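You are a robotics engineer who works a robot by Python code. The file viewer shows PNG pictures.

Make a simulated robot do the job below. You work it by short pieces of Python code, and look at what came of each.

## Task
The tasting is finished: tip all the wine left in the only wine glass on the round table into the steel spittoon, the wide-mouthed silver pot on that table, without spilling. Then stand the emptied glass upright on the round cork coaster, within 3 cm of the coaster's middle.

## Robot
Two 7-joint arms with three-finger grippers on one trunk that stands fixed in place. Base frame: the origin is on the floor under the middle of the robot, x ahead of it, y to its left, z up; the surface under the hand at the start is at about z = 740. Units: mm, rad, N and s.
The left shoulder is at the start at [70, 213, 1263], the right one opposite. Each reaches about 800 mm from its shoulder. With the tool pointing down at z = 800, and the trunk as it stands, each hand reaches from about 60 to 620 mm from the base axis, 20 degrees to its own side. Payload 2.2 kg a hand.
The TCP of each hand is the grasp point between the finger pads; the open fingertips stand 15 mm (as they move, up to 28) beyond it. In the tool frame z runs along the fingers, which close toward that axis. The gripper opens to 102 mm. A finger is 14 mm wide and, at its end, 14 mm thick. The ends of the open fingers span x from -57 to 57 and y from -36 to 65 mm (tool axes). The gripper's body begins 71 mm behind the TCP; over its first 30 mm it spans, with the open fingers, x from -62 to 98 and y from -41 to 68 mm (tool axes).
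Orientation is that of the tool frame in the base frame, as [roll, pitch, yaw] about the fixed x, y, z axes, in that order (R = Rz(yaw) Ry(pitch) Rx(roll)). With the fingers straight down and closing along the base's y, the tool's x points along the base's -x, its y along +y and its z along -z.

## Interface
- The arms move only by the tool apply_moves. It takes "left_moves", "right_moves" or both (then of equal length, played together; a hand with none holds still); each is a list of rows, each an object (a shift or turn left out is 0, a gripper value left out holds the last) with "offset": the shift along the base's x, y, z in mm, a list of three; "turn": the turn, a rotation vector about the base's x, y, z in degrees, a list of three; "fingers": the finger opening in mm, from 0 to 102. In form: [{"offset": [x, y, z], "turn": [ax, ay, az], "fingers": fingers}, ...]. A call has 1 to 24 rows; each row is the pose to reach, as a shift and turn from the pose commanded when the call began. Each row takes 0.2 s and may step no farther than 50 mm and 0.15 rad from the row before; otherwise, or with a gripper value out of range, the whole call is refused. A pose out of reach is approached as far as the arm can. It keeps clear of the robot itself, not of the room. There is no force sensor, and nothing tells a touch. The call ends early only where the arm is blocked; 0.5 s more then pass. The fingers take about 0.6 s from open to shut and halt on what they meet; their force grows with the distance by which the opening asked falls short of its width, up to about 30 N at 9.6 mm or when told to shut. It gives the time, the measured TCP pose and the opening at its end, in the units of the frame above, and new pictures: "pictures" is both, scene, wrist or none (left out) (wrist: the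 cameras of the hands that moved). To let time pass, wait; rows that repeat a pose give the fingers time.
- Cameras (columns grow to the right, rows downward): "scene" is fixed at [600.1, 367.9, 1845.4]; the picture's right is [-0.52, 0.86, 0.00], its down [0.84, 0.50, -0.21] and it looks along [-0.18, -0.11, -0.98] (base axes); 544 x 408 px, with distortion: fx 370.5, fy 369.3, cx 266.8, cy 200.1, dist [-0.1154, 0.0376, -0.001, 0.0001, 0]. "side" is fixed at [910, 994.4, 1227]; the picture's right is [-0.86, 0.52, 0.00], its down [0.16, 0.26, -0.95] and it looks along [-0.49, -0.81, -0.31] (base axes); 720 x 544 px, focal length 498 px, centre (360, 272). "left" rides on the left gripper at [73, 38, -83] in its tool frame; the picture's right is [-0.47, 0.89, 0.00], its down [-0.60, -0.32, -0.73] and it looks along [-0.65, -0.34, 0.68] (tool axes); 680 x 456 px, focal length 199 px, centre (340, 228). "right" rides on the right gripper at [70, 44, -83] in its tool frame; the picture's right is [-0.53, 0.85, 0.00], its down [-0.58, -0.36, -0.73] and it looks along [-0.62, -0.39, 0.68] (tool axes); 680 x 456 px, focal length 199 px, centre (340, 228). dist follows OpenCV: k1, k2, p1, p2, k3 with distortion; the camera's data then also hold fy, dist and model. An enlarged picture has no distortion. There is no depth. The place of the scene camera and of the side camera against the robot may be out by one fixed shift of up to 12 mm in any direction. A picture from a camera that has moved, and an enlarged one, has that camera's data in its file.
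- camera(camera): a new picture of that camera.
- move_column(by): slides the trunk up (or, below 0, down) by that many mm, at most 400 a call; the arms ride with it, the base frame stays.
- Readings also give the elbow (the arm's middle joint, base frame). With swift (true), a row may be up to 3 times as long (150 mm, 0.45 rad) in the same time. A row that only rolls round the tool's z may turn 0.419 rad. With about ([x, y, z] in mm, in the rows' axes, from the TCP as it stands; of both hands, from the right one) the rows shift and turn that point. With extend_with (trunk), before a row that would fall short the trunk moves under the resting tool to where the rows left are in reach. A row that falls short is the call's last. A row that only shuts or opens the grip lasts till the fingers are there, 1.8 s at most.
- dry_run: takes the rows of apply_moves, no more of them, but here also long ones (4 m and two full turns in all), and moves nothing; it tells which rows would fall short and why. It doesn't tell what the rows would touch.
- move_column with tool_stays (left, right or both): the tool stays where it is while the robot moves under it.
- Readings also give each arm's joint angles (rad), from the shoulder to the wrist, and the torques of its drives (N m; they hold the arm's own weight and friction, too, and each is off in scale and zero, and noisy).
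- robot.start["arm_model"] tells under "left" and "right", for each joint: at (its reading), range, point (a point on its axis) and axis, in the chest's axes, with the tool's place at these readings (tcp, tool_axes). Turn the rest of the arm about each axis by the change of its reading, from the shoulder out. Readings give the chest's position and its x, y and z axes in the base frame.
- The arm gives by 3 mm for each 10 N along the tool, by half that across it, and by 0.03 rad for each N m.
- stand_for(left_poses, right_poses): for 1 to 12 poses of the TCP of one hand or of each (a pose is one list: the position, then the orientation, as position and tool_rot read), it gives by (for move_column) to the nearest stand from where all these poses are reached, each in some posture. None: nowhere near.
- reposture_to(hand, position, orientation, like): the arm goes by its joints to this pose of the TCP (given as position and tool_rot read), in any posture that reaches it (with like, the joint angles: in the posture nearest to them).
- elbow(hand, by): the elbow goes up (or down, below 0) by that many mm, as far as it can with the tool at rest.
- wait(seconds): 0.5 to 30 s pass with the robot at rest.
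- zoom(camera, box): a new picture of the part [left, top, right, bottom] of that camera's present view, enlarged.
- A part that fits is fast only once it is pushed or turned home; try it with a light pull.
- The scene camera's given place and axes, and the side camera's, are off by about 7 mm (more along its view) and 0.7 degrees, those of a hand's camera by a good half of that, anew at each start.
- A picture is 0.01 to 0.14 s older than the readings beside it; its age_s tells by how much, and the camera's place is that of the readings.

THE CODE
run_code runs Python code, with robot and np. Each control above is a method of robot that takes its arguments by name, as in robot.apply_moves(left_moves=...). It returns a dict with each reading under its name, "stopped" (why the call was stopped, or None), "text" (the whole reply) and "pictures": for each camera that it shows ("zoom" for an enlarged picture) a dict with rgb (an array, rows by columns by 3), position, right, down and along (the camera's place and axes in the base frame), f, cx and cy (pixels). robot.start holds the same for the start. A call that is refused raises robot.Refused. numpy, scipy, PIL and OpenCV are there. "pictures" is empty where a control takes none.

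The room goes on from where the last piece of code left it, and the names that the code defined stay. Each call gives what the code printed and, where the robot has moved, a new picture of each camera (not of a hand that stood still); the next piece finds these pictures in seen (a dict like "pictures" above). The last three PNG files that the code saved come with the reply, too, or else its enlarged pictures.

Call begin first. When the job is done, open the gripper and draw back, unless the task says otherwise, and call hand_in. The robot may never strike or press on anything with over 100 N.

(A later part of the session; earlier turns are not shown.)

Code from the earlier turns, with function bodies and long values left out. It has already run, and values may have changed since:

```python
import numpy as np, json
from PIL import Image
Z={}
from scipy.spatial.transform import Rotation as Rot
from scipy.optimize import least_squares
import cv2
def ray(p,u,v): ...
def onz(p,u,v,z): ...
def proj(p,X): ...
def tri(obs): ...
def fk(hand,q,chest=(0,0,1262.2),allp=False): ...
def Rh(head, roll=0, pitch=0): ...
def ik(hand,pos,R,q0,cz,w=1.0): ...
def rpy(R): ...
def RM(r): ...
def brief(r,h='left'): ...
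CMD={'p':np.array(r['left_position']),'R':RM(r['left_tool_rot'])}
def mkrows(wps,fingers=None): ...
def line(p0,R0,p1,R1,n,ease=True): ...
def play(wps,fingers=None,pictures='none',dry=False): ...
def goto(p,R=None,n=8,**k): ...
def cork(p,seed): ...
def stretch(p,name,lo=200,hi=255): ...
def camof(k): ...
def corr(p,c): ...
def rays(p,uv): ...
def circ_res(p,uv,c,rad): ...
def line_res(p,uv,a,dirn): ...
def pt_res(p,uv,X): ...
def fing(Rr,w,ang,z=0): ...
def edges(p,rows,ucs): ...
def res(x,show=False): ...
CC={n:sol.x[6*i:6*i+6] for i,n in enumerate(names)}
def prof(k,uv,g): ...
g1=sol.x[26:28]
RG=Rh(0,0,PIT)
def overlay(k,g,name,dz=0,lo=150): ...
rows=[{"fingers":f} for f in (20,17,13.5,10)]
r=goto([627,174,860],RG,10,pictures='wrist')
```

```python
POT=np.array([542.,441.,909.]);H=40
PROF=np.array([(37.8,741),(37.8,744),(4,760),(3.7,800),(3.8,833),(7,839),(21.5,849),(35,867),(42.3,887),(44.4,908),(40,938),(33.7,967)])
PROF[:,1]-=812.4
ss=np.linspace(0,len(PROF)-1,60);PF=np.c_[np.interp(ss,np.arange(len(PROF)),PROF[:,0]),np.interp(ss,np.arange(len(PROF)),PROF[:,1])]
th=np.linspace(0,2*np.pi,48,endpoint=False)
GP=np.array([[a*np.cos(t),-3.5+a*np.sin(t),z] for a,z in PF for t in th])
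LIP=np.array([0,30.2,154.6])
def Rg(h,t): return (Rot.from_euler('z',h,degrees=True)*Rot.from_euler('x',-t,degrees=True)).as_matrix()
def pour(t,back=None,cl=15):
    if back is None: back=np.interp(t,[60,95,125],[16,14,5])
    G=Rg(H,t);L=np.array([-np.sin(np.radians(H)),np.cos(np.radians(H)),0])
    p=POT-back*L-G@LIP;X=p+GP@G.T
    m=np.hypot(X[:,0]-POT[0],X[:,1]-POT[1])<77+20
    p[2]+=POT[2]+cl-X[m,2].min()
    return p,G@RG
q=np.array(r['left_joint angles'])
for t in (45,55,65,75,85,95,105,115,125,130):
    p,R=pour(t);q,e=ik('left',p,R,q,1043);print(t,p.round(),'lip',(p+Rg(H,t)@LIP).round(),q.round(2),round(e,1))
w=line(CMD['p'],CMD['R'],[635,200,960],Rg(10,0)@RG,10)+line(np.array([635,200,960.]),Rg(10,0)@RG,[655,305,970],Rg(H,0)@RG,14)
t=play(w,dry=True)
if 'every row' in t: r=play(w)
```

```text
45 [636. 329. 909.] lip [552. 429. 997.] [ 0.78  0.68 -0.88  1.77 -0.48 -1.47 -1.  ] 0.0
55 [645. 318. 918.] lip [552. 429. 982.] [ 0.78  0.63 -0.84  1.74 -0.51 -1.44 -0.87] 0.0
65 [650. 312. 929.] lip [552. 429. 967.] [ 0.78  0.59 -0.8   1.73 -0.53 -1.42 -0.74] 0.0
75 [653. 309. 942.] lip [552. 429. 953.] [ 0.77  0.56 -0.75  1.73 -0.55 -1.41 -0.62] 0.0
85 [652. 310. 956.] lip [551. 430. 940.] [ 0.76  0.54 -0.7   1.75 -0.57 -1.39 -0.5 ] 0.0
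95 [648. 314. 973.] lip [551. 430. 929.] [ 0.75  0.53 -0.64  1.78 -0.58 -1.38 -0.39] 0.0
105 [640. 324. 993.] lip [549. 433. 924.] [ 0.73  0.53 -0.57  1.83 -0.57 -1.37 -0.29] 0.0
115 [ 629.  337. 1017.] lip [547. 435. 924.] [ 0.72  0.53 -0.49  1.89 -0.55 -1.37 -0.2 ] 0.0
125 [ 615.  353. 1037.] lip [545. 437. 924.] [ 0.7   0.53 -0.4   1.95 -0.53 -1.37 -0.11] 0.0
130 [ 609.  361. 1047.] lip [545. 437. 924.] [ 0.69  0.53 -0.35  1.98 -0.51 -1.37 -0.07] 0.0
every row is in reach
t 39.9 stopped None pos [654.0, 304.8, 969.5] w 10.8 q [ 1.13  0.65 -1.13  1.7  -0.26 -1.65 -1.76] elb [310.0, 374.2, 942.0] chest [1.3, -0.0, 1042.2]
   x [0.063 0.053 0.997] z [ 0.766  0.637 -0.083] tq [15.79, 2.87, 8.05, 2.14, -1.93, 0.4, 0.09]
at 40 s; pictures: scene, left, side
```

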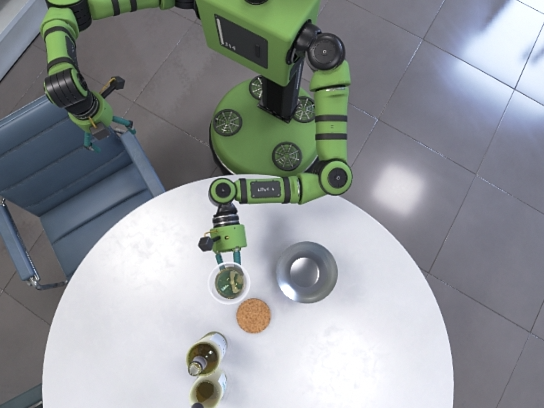

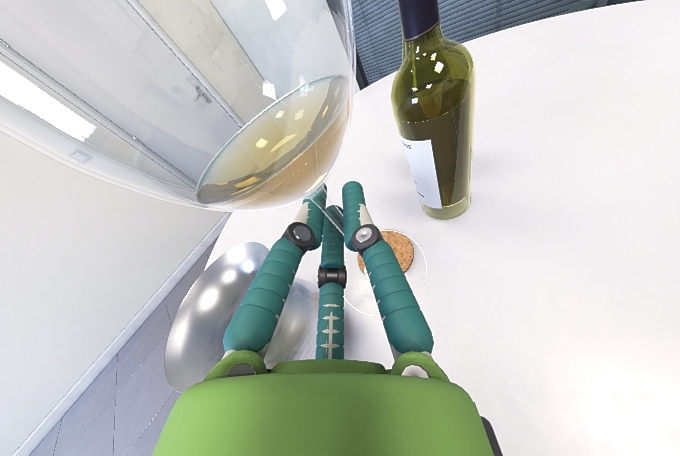

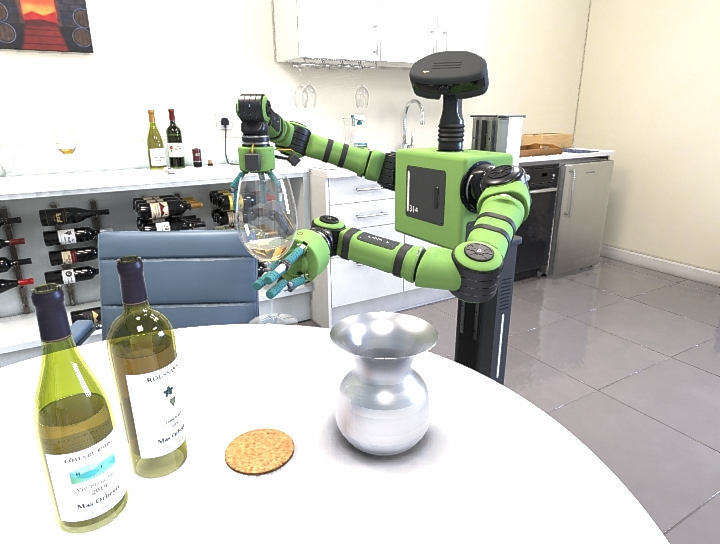

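```python
p,R=pour(60,cl=25)
w=line(CMD['p'],CMD['R'],p,R,22)
for pp,RR in w[::3]:
    X=pp+GP@(RR@RG.T).T;d=np.hypot(np.hypot(X[:,0]-POT[0],X[:,1]-POT[1])-77,X[:,2]-909).min();print(round(d),end=' ')
t=play(w,dry=True)
if 'every row' in t: r=play(w,pictures='wrist')
def ovl(k,r,name):
    p=corr(Z[k],CC[camof(k)]);a=Z[k]['rgb'].copy()
    G=RM(r['left_tool_rot'])@RG.T;P0=np.array(r['left_position'])
    rim=P0+np.c_[33.7*np.cos(th),-3.5+33.7*np.sin(th),154.6+0*th]@G.T
    ft=P0+np.c_[37.8*np.cos(th),-3.5+37.8*np.sin(th),-69.4+0*th]@G.T
    pr=POT+np.c_[77.3*np.cos(th),77.3*np.sin(th),0*th]
    for X,c in ((rim[::2],(255,0,0)),(ft[::2],(255,0,0)),(pr[::2],(0,0,255))):
        for u,v in proj(p,X): cv2.circle(a,(int(round(u)),int(round(v))),1,c,-1)
    Image.fromarray(a).save(name)
def look(r,ov=True):
    Z['s11']=robot.zoom(camera='scene',box=[195,215,355,335])['pictures']['zoom']
    Z['d11']=robot.zoom(camera='side',box=[215,205,465,395])['pictures']['zoom']
    if ov: ovl('s11',r,'s11.png');ovl('d11',r,'d11.png')
look(r)
```

```text
66 72 83 91 69 49 34 28 every row is in reach
t 45.0 stopped None pos [648.0, 315.7, 932.0] w 10.8 q [ 0.84  0.64 -0.88  1.75 -0.47 -1.46 -0.79] elb [269.2, 373.9, 881.6] chest [1.3, -0.1, 1041.7]
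   x [-0.484  0.716  0.503] z [ 0.813  0.58  -0.044] tq [14.93, 3.94, 7.72, 3.59, -1.71, 0.56, -0.12]
at 45 s; pictures: scene, left, side, s11.png, d11.png
```

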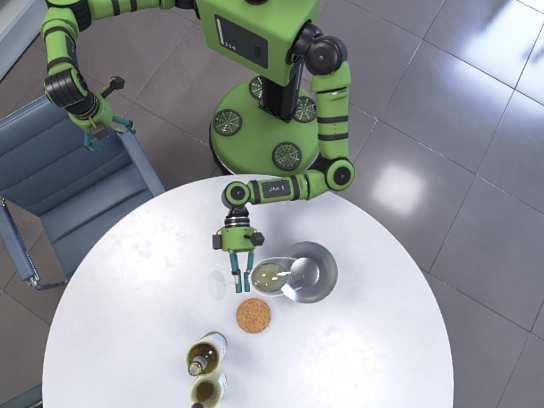

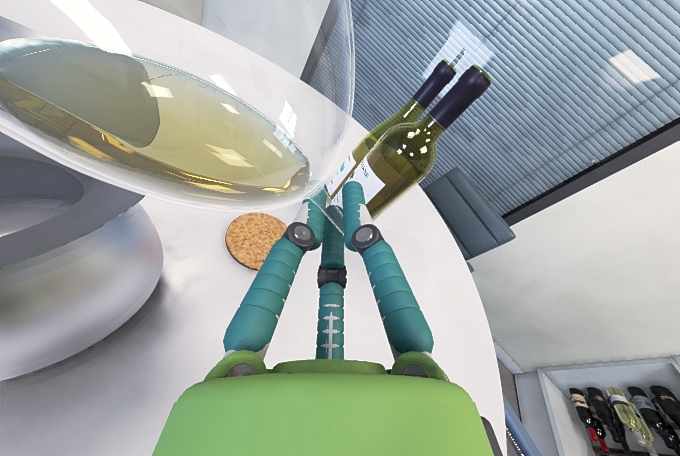

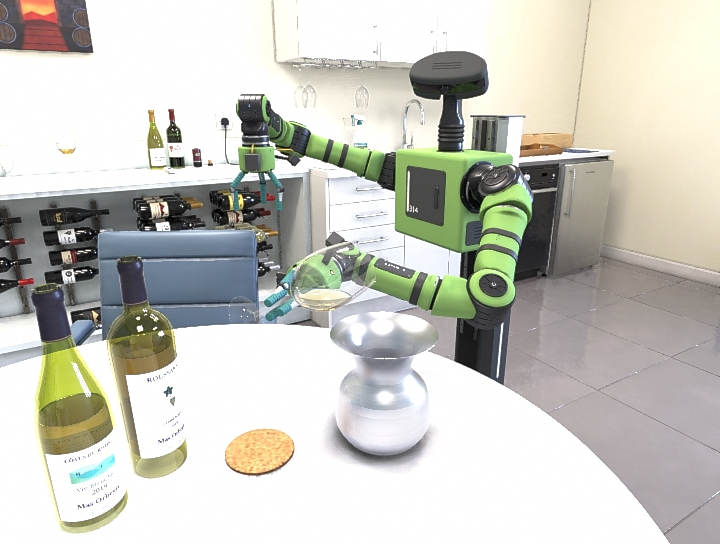

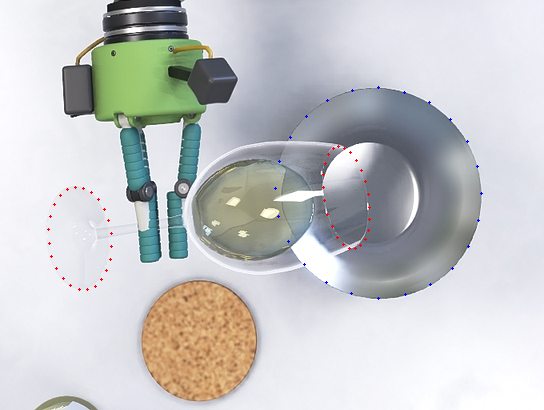

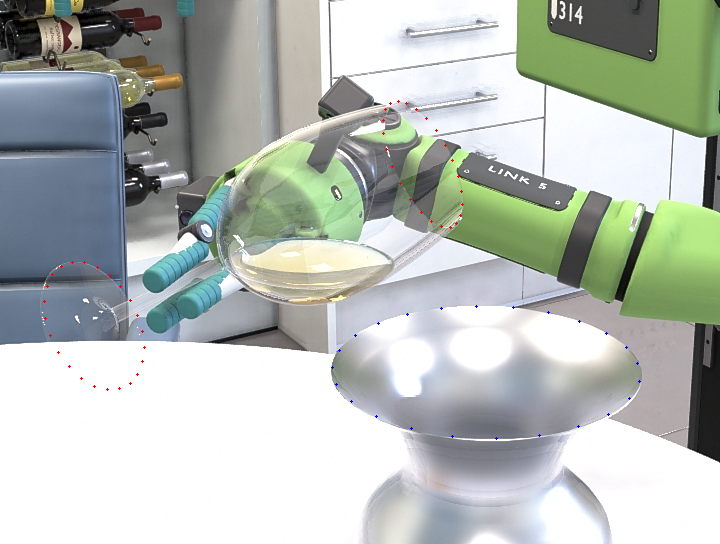

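```python
ts=np.linspace(60,100,25)[1:]
w=[pour(t,back=np.interp(t,[60,70],[16,9]),cl=np.interp(t,[60,72],[25,15])) for t in ts]
t=play(w,dry=True)
if 'every row' in t: r=play(w,pictures='wrist')
look(r,False)
```

```text
every row is in reach
t 50.4 stopped None pos [641.4, 321.9, 982.4] w 10.8 q [ 0.77  0.58 -0.66  1.82 -0.53 -1.41 -0.29] elb [267.3, 363.6, 872.1] chest [-0.1, 0.5, 1042.3]
   x [-0.563  0.808 -0.174] z [0.819 0.573 0.012] tq [14.05, 3.84, 6.88, 3.91, -1.55, 0.86, -0.11]
at 50 s; pictures: scene, left, side, 076_zoom.png, 077_zoom.png
```

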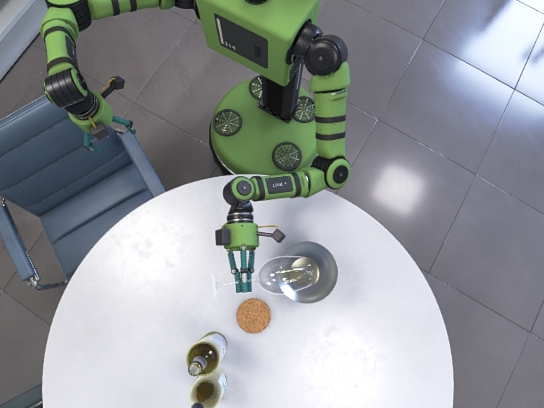

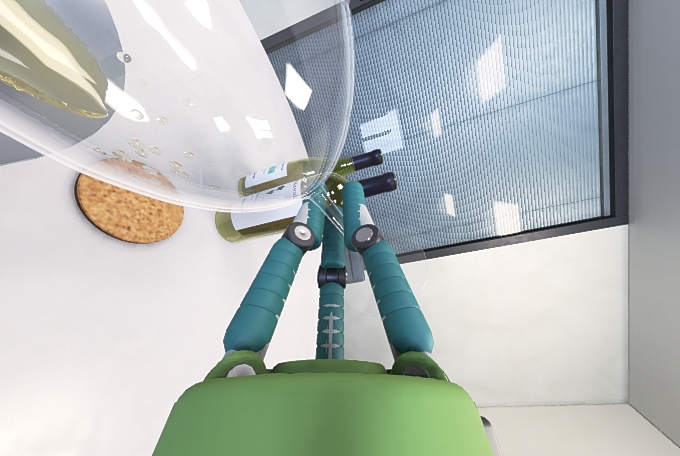

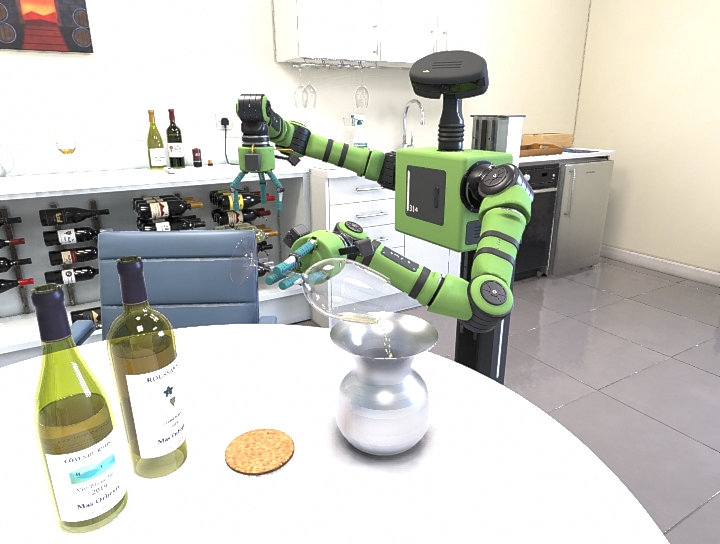

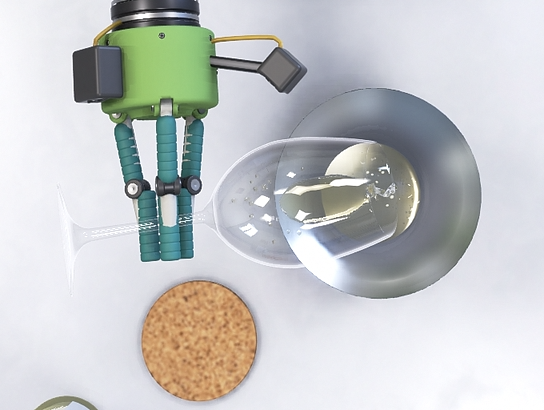

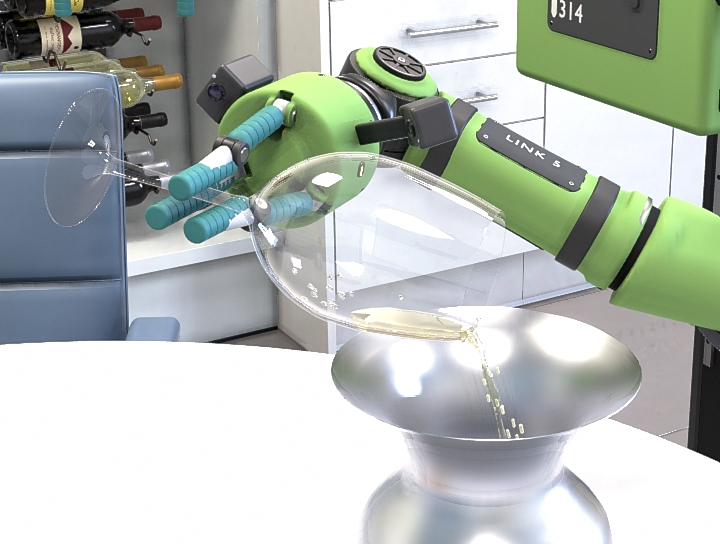

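```python
ts=np.linspace(100,135,25)[1:]
w=[pour(t,back=np.interp(t,[100,125],[9,4]),cl=15) for t in ts]
t=play(w,dry=True)
if 'every row' in t: r=play(w)
r=robot.wait(seconds=5);brief(r)
look(r,False)
```

```text
every row is in reach
t 59.2 stopped None pos [601.6, 370.0, 1054.0] w 10.8 q [ 0.7   0.6  -0.38  2.   -0.47 -1.4   0.05] elb [252.0, 376.2, 867.9] chest [-0.3, 0.6, 1042.3]
   x [-0.388  0.597 -0.702] z [0.801 0.595 0.063] tq [13.59, 4.46, 6.13, 3.16, -1.17, 1.45, -0.01]
t 64.2 stopped None pos [601.9, 370.1, 1054.1] w 10.8 q [ 0.71  0.6  -0.38  2.   -0.47 -1.4   0.05] elb [258.8, 374.9, 862.0] chest [-0.2, 0.5, 1042.3]
   x [-0.387  0.597 -0.703] z [0.803 0.593 0.062] tq [13.12, 4.84, 5.73, 3.46, -1.26, 1.35, -0.06]
at 64 s; pictures: scene, left, side, 082_zoom.png, 083_zoom.png
```

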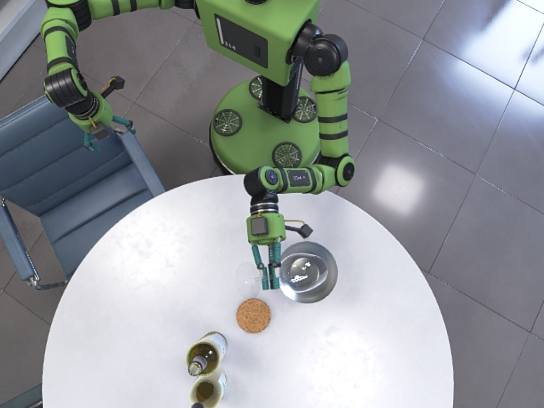

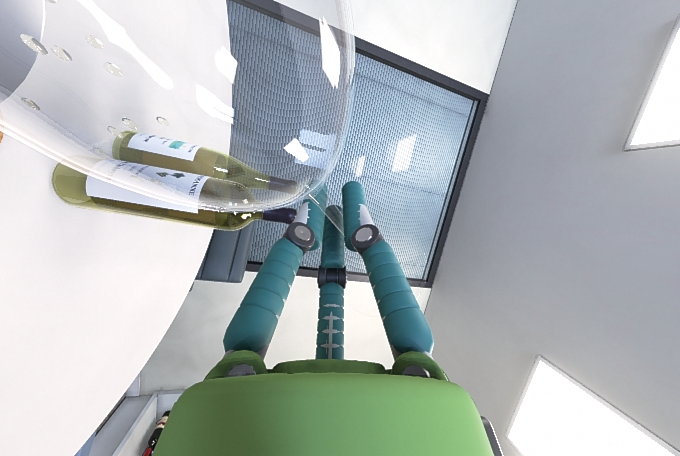

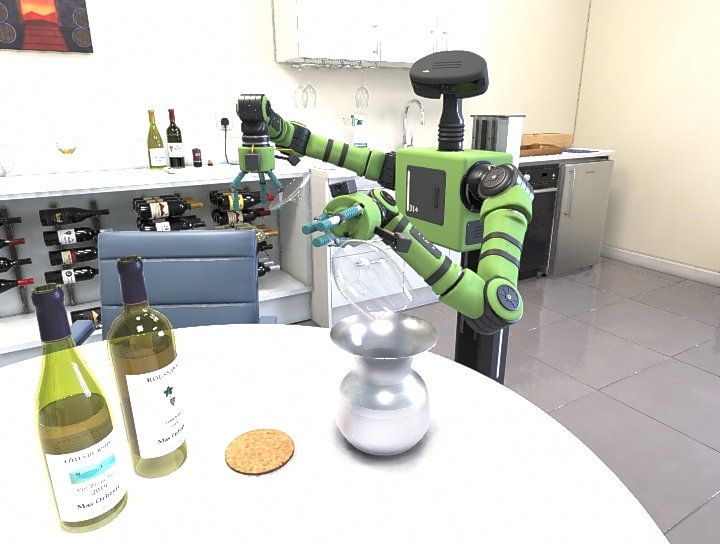

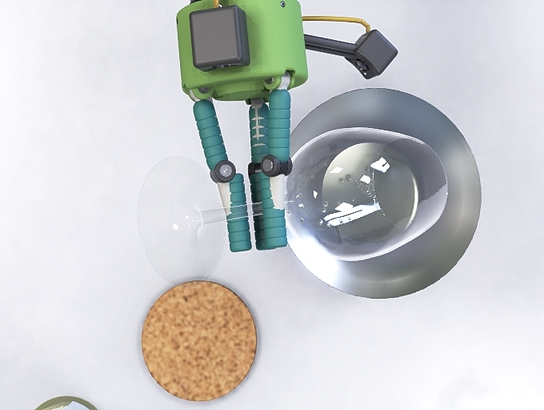

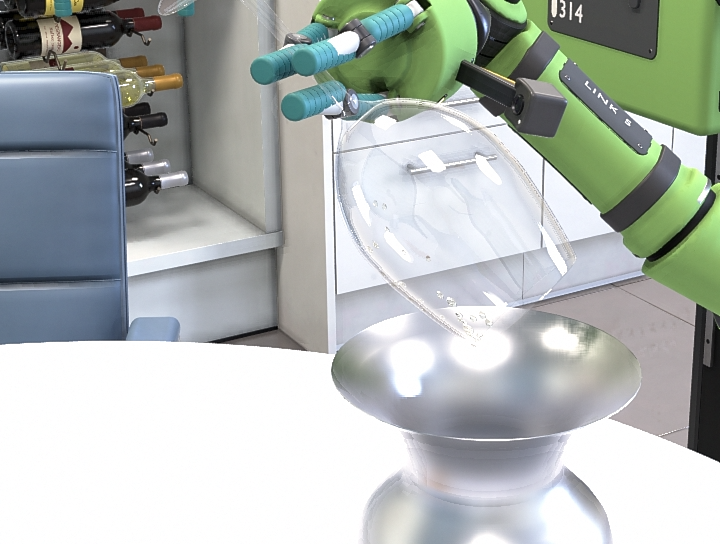

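```python
ts=np.linspace(135,150,11)[1:]
w=[pour(t,back=np.interp(t,[135,150],[4,10]),cl=15) for t in ts]
t=play(w,dry=True)
if 'every row' in t: r=play(w)
r=robot.wait(seconds=15);brief(r)
Z['d12']=robot.zoom(camera='side',box=[310,220,470,360])['pictures']['zoom']
```

```text
every row is in reach
t 66.7 stopped None pos [580.4, 394.9, 1071.4] w 10.8 q [ 0.65  0.59 -0.23  2.07 -0.44 -1.38  0.2 ] elb [248.0, 377.0, 857.3] chest [-0.2, 0.6, 1042.3]
   x [-0.256  0.437 -0.862] z [0.792 0.606 0.072] tq [12.92, 4.9, 5.44, 3.68, -1.03, 1.41, -0.01]
t 81.7 stopped None pos [580.4, 395.0, 1071.7] w 10.8 q [ 0.66  0.59 -0.23  2.07 -0.44 -1.38  0.2 ] elb [248.4, 374.5, 858.1] chest [-0.2, 0.6, 1042.3]
   x [-0.256  0.437 -0.862] z [0.792 0.606 0.072] tq [12.52, 5.42, 5.12, 3.43, -1.09, 1.5, -0.05]
at 82 s; pictures: scene, left, side, 088_zoom.png
```

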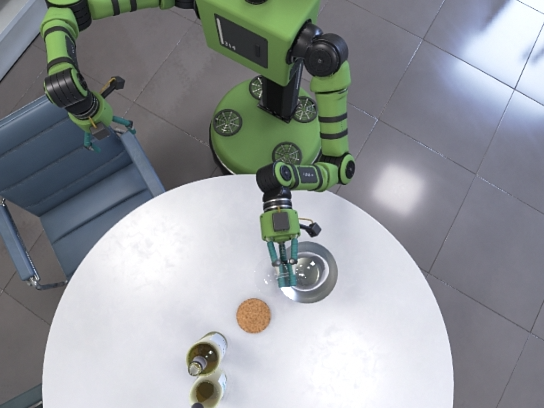

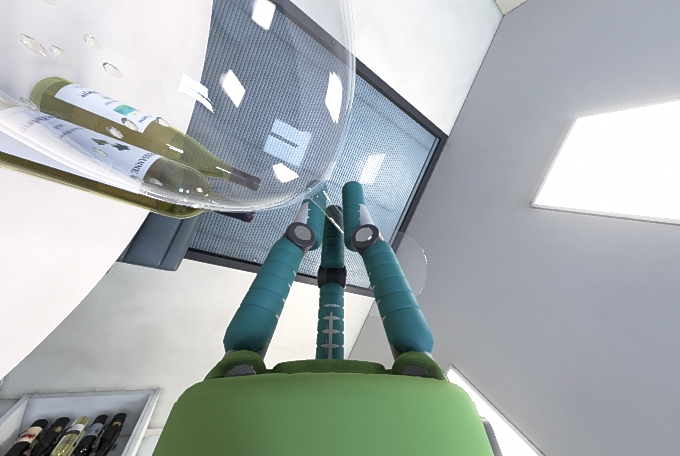

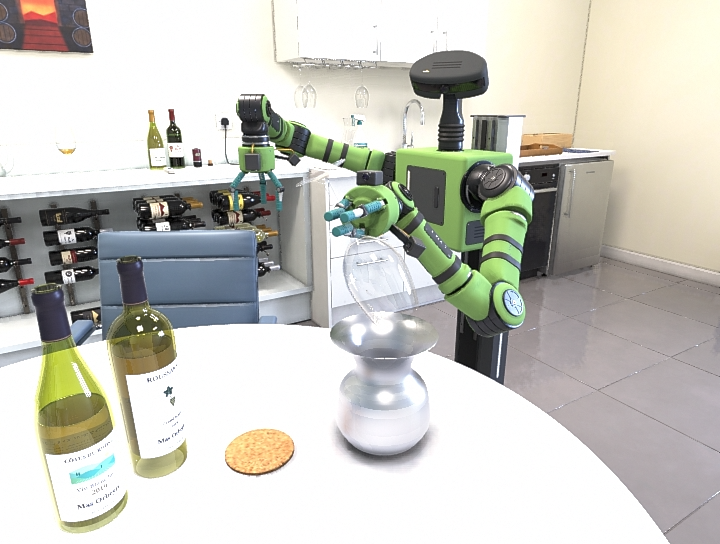

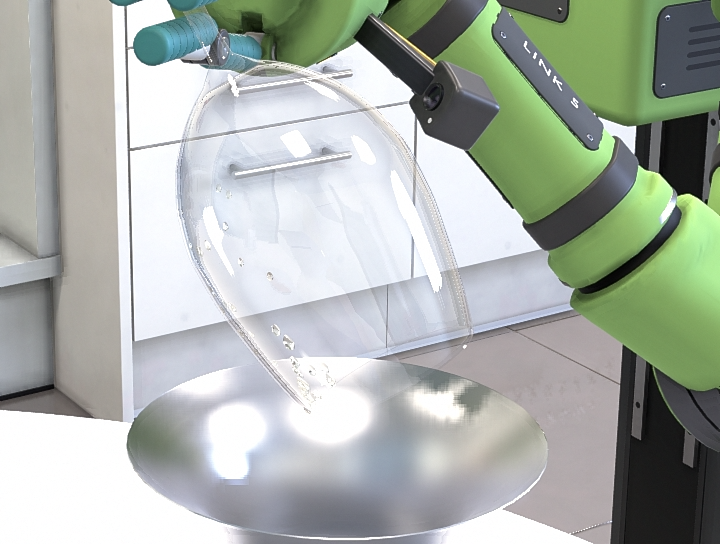

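```python
s=0.5-0.5*np.cos(np.pi*np.linspace(0,1,25)[1:])
w=[pour(t,back=9,cl=np.interp(t,[60,130,150],[28,22,15])) for t in 150-90*s]
t=play(w,dry=True)
if 'every row' in t:
    r=play(w)
    w=line(CMD['p'],CMD['R'],[670,320,960],Rg(45,0)@RG,18)
    t=play(w,dry=True)
    if 'every row' in t: r=play(w,pictures='wrist')
Z['l13']=robot.zoom(camera='left',box=[235,110,455,330])['pictures']['zoom']
Z['d13']=robot.zoom(camera='side',box=[190,165,330,345])['pictures']['zoom']
Z['s13']=robot.zoom(camera='scene',box=[195,215,355,335])['pictures']['zoom']
ovl('l13',r,'l13.png');ovl('d13',r,'d13.png');Image.fromarray(Z['s13']['rgb']).save('s13.png')
```

```text
every row is in reach
t 87.1 stopped None pos [643.4, 321.1, 937.3] w 10.8 q [ 0.83  0.66 -0.87  1.77 -0.46 -1.47 -0.79] elb [269.9, 382.3, 885.8] chest [0.6, 0.2, 1043.4]
   x [-0.487  0.719  0.496] z [ 0.813  0.58  -0.043] tq [14.88, 3.4, 7.55, 2.97, -1.66, 0.5, -0.07]
every row is in reach
t 91.1 stopped None pos [668.8, 320.3, 958.5] w 10.8 q [ 1.15  0.6  -1.15  1.55 -0.28 -1.64 -1.72] elb [314.0, 359.3, 943.2] chest [0.8, 0.3, 1042.5]
   x [0.06  0.064 0.996] z [ 0.709  0.699 -0.088] tq [17.01, 2.7, 7.94, 2.27, -1.65, 0.32, -0.01]
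at 91 s; pictures: scene, left, side, l13.png, d13.png, s13.png
```

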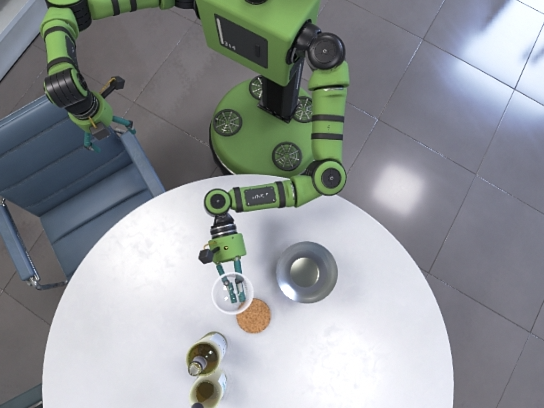

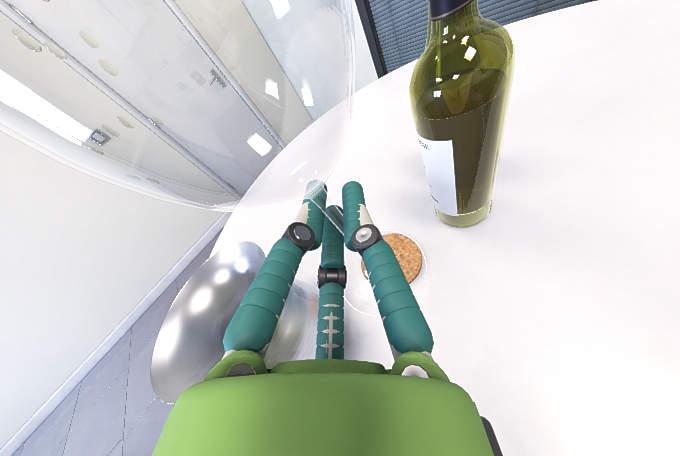

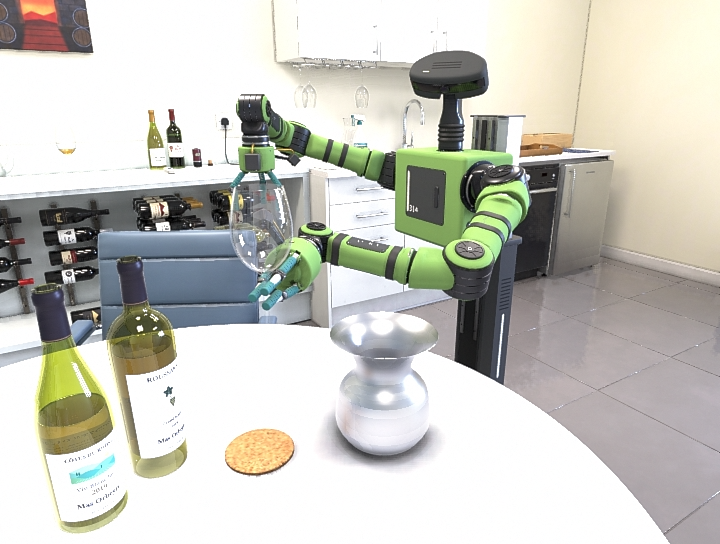

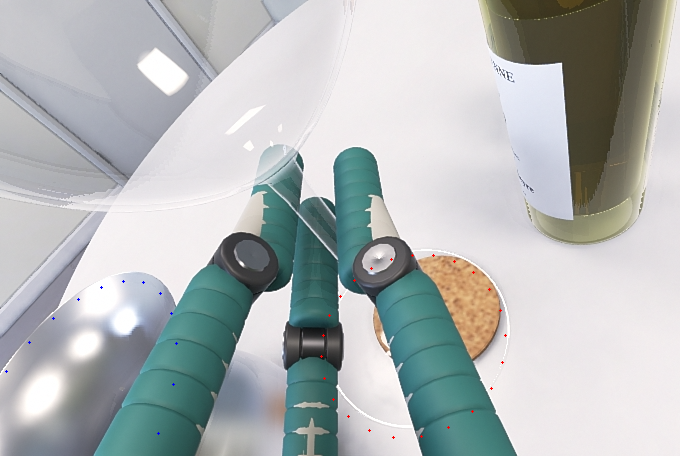

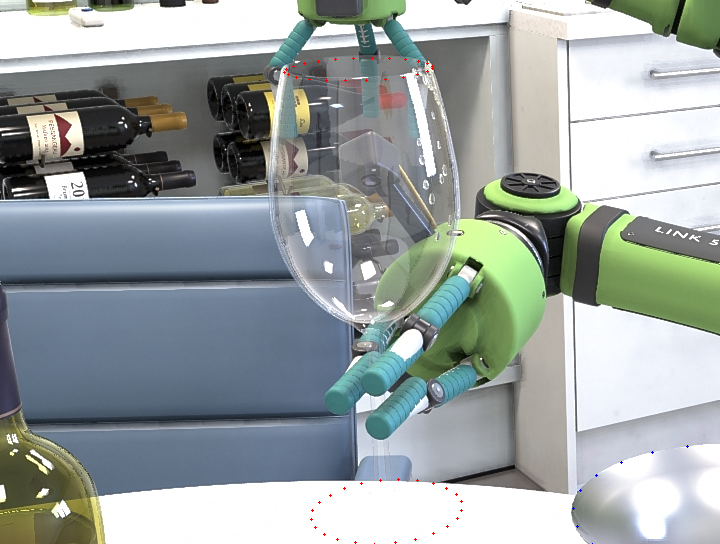

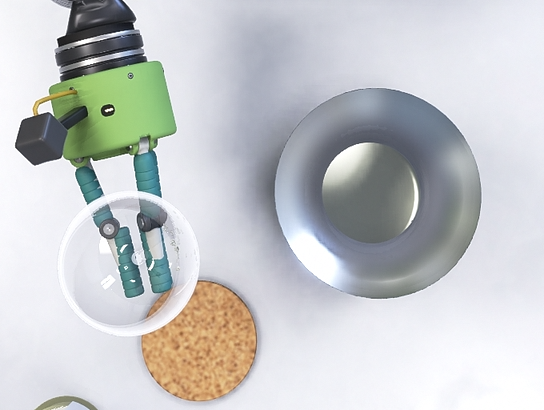

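```python
RP=Rg(50,0)@RG
w=line(CMD['p'],CMD['R'],[716.3,387.8,900],RP,12)+line(np.array([716.3,387.8,900.]),RP,[716.3,387.8,838],RP,9)
t=play(w,dry=True)
if 'every row' in t: r=play(w,pictures='wrist')
R14=r
Z['l14']=robot.zoom(camera='left',box=[300,200,460,360])['pictures']['zoom']
Z['d14']=robot.zoom(camera='side',box=[200,395,320,485])['pictures']['zoom']
Z['s14']=robot.zoom(camera='scene',box=[205,275,305,350])['pictures']['zoom']
```

```text
every row is in reach
t 95.6 stopped None pos [715.2, 387.5, 837.9] w 10.8 q [ 1.05  0.46 -1.19  0.96 -0.4  -1.31 -1.43] elb [316.5, 323.8, 911.5] chest [0.8, 0.4, 1042.5]
   x [0.056 0.068 0.996] z [ 0.647  0.757 -0.088] tq [17.44, 2.46, 5.64, 1.75, -1.7, -0.17, 0.08]
at 96 s; pictures: scene, left, side, 100_zoom.png, 101_zoom.png, 102_zoom.png
```

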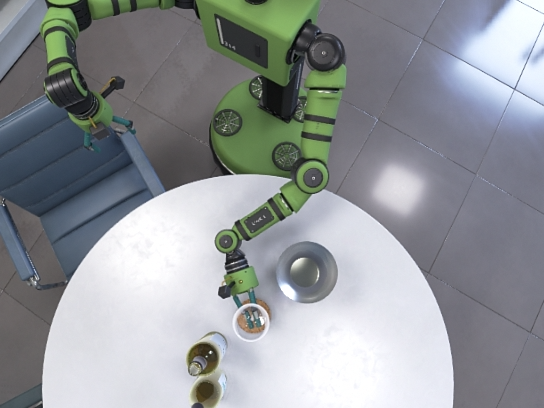

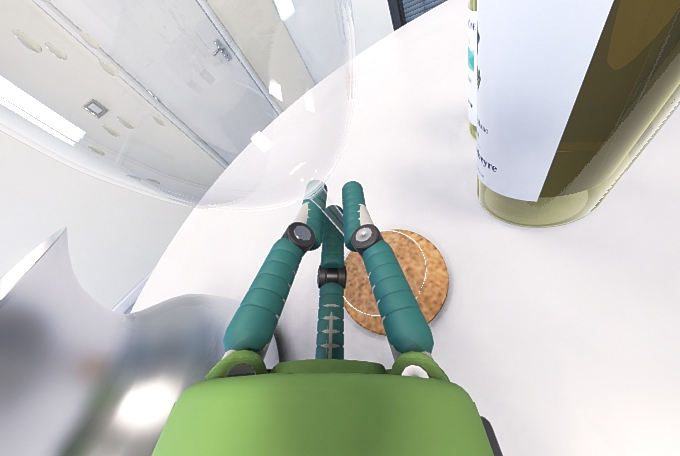

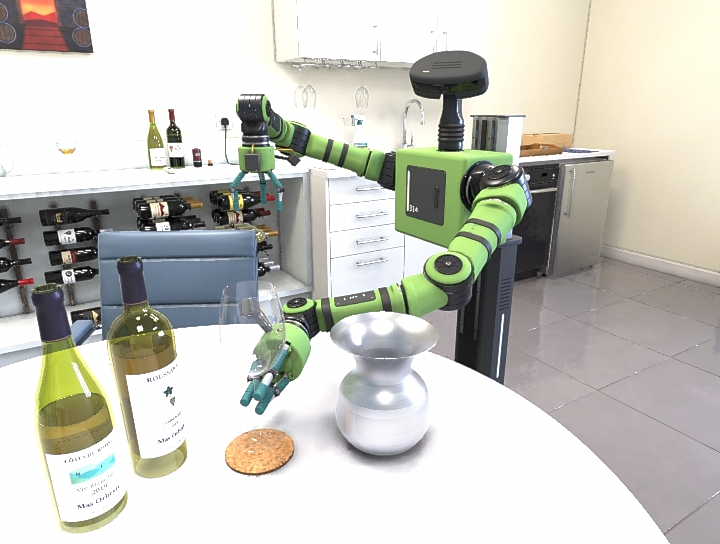

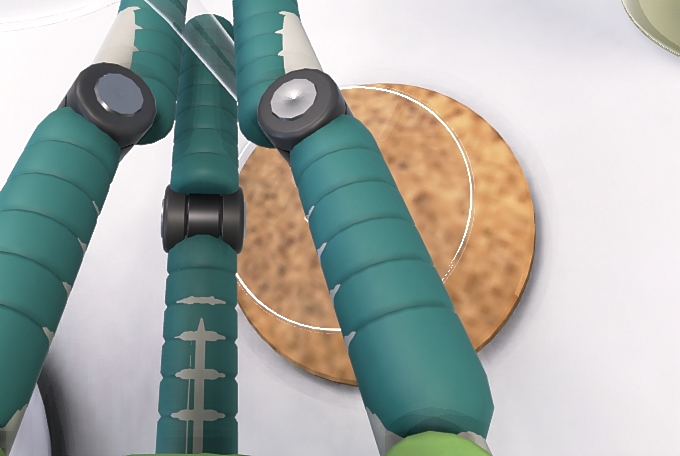

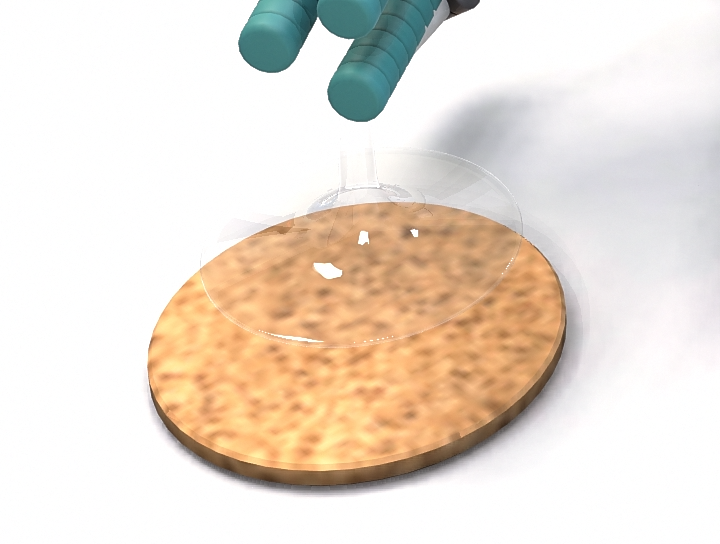

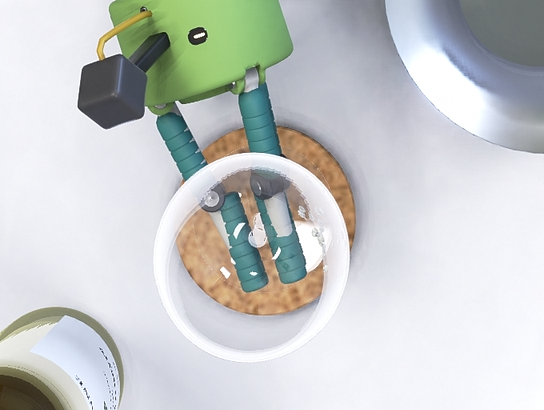

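```python
def fitc(obs,c0,r0):
    f=lambda x:np.concatenate([circ_res(corr(Z[k],CC[camof(k)]),v,x[:3],x[3]) for k,v in obs.items()])
    s=least_squares(f,np.r_[c0,r0]);return s.x.round(1),np.abs(s.fun).max().round(1)
print('foot',fitc({'l14':[(360,86),(420,101),(460,145),(473,195),(460,255),(330,331),(275,313),(240,280)],'d14':[(200,268),(225,316),(320,347),(420,331),(500,278),(523,225),(500,180),(430,150)]},[719,386,768],38))
print('coaster',fitc({'l14':[(390,83),(460,102),(515,160),(535,225),(520,290),(330,377),(270,340)],'d14':[(148,360),(190,438),(320,470),(450,446),(540,380),(565,310),(530,243),(390,202),(260,232),(180,295)],'s14':[(270,126),(330,152),(355,215),(320,300),(250,316),(177,235)]},[719,386,748],49))
```

```text
foot (array([720.3, 387. , 767.7,  38.4]), np.float64(2.1))
coaster (array([722.3, 387.8, 743.9,  50. ]), np.float64(3.3))
at 96 s; pictures: none, as the robot has not moved
```

```python
r=goto([718,388.3,823],RP,8)
for z in (820.5,819,817.5):
    r=goto([718,388.3,z],RP,3,pictures='wrist')
Z['l15']=robot.zoom(camera='left',box=[300,200,460,360])['pictures']['zoom']
Z['d15']=robot.zoom(camera='side',box=[200,395,320,485])['pictures']['zoom']
```

```text
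t 97.5 stopped None pos [717.5, 387.7, 821.4] w 10.8 q [ 1.04  0.42 -1.2   0.89 -0.42 -1.28 -1.39] elb [322.4, 314.5, 907.2] chest [0.8, 0.3, 1042.5]
   x [0.058 0.069 0.996] z [ 0.646  0.758 -0.09 ] tq [17.62, 2.32, 5.34, 1.75, -1.71, -0.1, 0.1]
t 98.2 stopped None pos [717.7, 386.7, 819.9] w 10.8 q [ 1.04  0.42 -1.2   0.89 -0.43 -1.28 -1.39] elb [323.3, 313.8, 908.0] chest [0.8, 0.4, 1042.5]
   x [0.056 0.067 0.996] z [ 0.644  0.76  -0.088] tq [17.51, 2.31, 5.19, 1.73, -1.69, -0.13, 0.08]
t 99.2 stopped None pos [717.0, 388.3, 819.6] w 10.8 q [ 1.04  0.42 -1.2   0.89 -0.43 -1.28 -1.38] elb [320.6, 310.9, 904.5] chest [0.8, 0.3, 1042.5]
   x [0.056 0.067 0.996] z [ 0.644  0.76  -0.088] tq [17.89, 2.38, 5.32, 1.72, -1.63, -0.11, 0.09]
t 100.0 stopped None pos [716.3, 388.3, 817.1] w 10.8 q [ 1.04  0.42 -1.2   0.88 -0.43 -1.27 -1.38] elb [320.6, 310.9, 904.5] chest [0.7, 0.3, 1042.5]
   x [0.056 0.067 0.996] z [ 0.644  0.76  -0.088] tq [17.92, 2.33, 5.29, 1.6, -1.54, -0.07, 0.09]
at 100 s; pictures: scene, left, side, 108_zoom.png, 109_zoom.png
```

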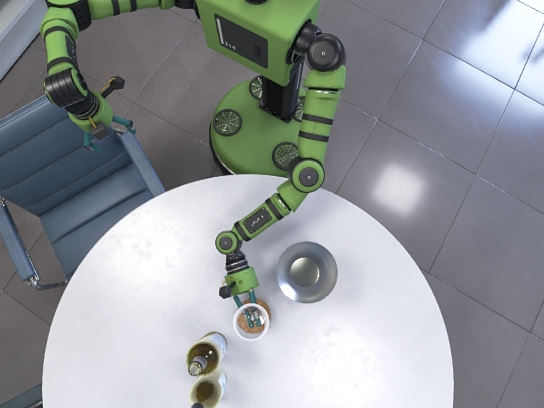

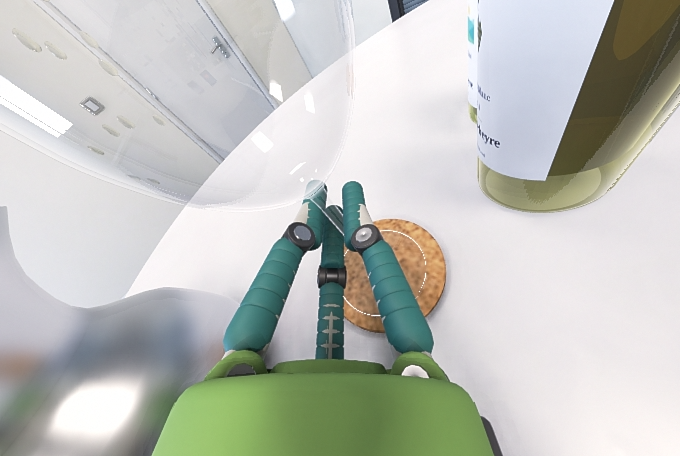

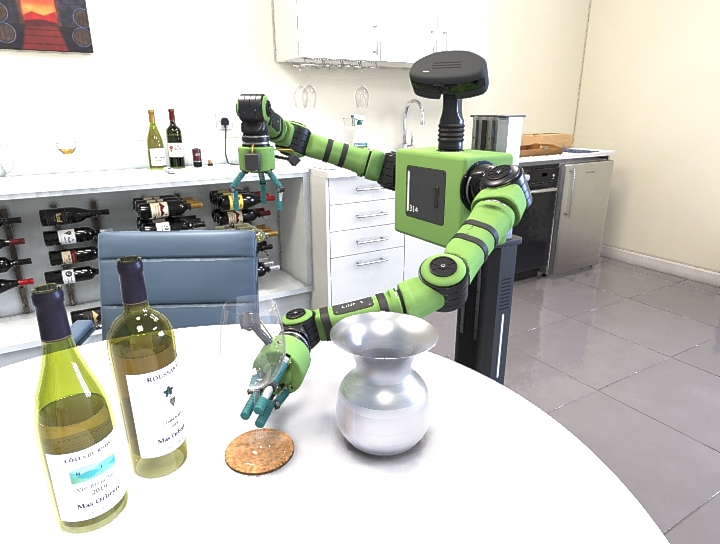

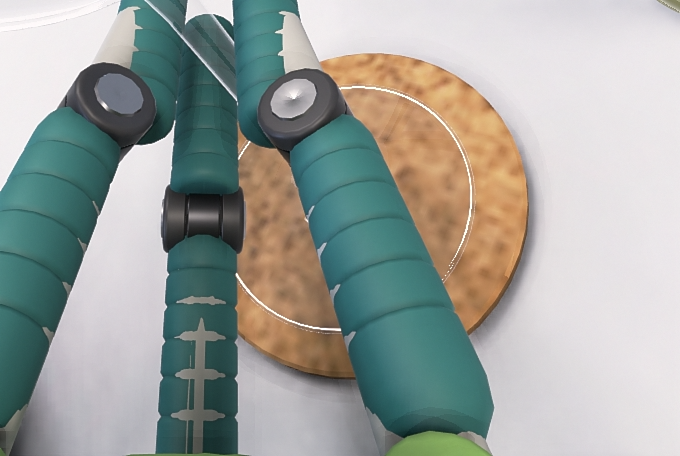

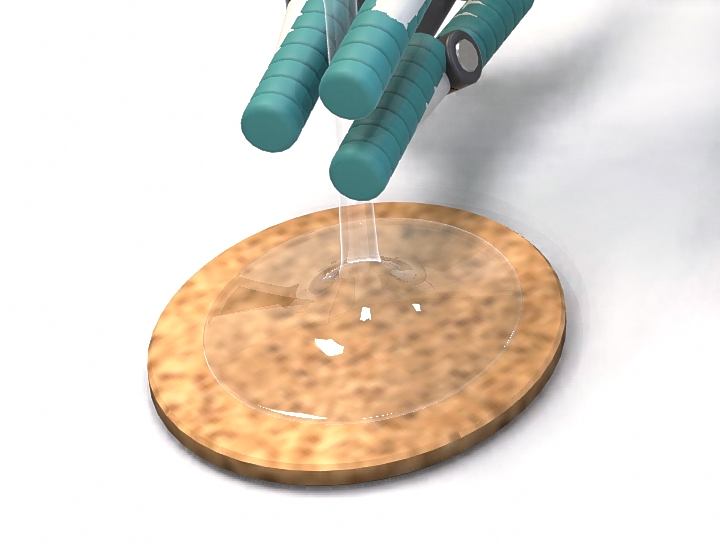

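```python
for z in (816,814.5):
    r=goto([718,388.3,z],RP,4,pictures='wrist')
    if r['left_joint torques'][4]>-1.25 or r['left_joint torques'][0]<15.5: break
Z['d15']=robot.zoom(camera='side',box=[200,395,320,485])['pictures']['zoom']
```

```text
t 100.9 stopped None pos [716.8, 388.6, 817.0] w 10.8 q [ 1.04  0.42 -1.2   0.87 -0.43 -1.27 -1.38] elb [319.6, 310.5, 904.3] chest [0.3, 0.2, 1042.5]
   x [0.056 0.067 0.996] z [ 0.644  0.76  -0.088] tq [15.61, 2.81, 4.75, 2.06, -1.09, -0.1, 0.11]
at 101 s; pictures: scene, side, 112_zoom.png
```

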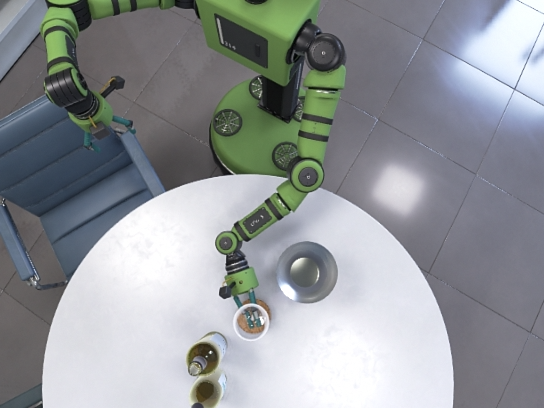

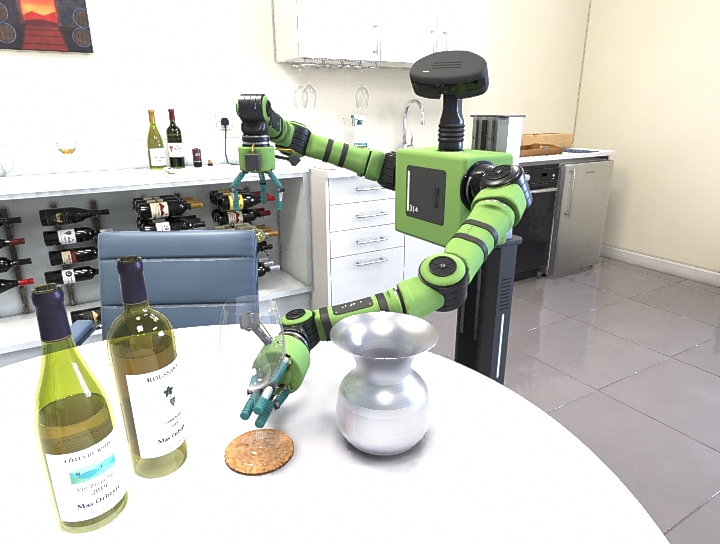

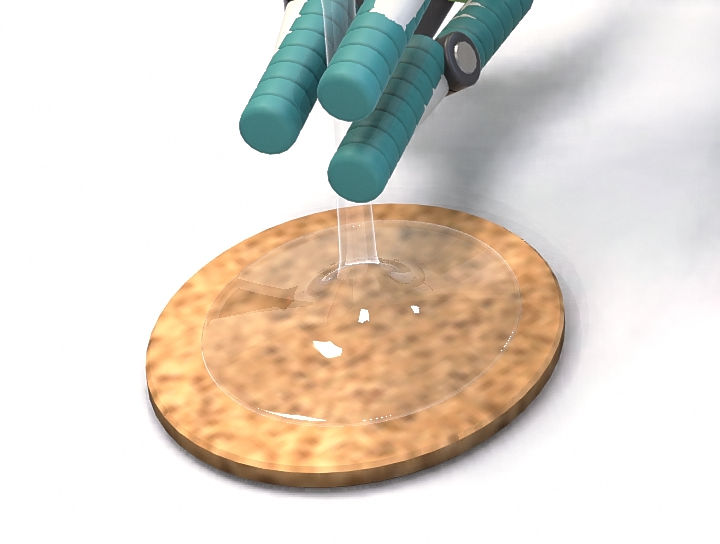

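```python
r=robot.apply_moves(left_moves=[{"fingers":f} for f in (6,10,13.5,17,21,26,33,33)],pictures='wrist');brief(r)
Z['d16']=robot.zoom(camera='side',box=[170,285,350,485])['pictures']['zoom']
Z['l16']=robot.zoom(camera='left',box=[235,110,465,340])['pictures']['zoom']
```

```text
t 103.3 stopped None pos [716.9, 388.4, 815.5] w 30.4 q [ 1.04  0.42 -1.2   0.87 -0.43 -1.26 -1.38] elb [320.3, 311.2, 905.4] chest [0.5, 0.2, 1042.5]
   x [0.057 0.067 0.996] z [ 0.647  0.758 -0.088] tq [16.96, 2.8, 5.06, 1.81, -1.28, -0.14, 0.04]
at 103 s; pictures: scene, left, side, 115_zoom.png, 116_zoom.png
```

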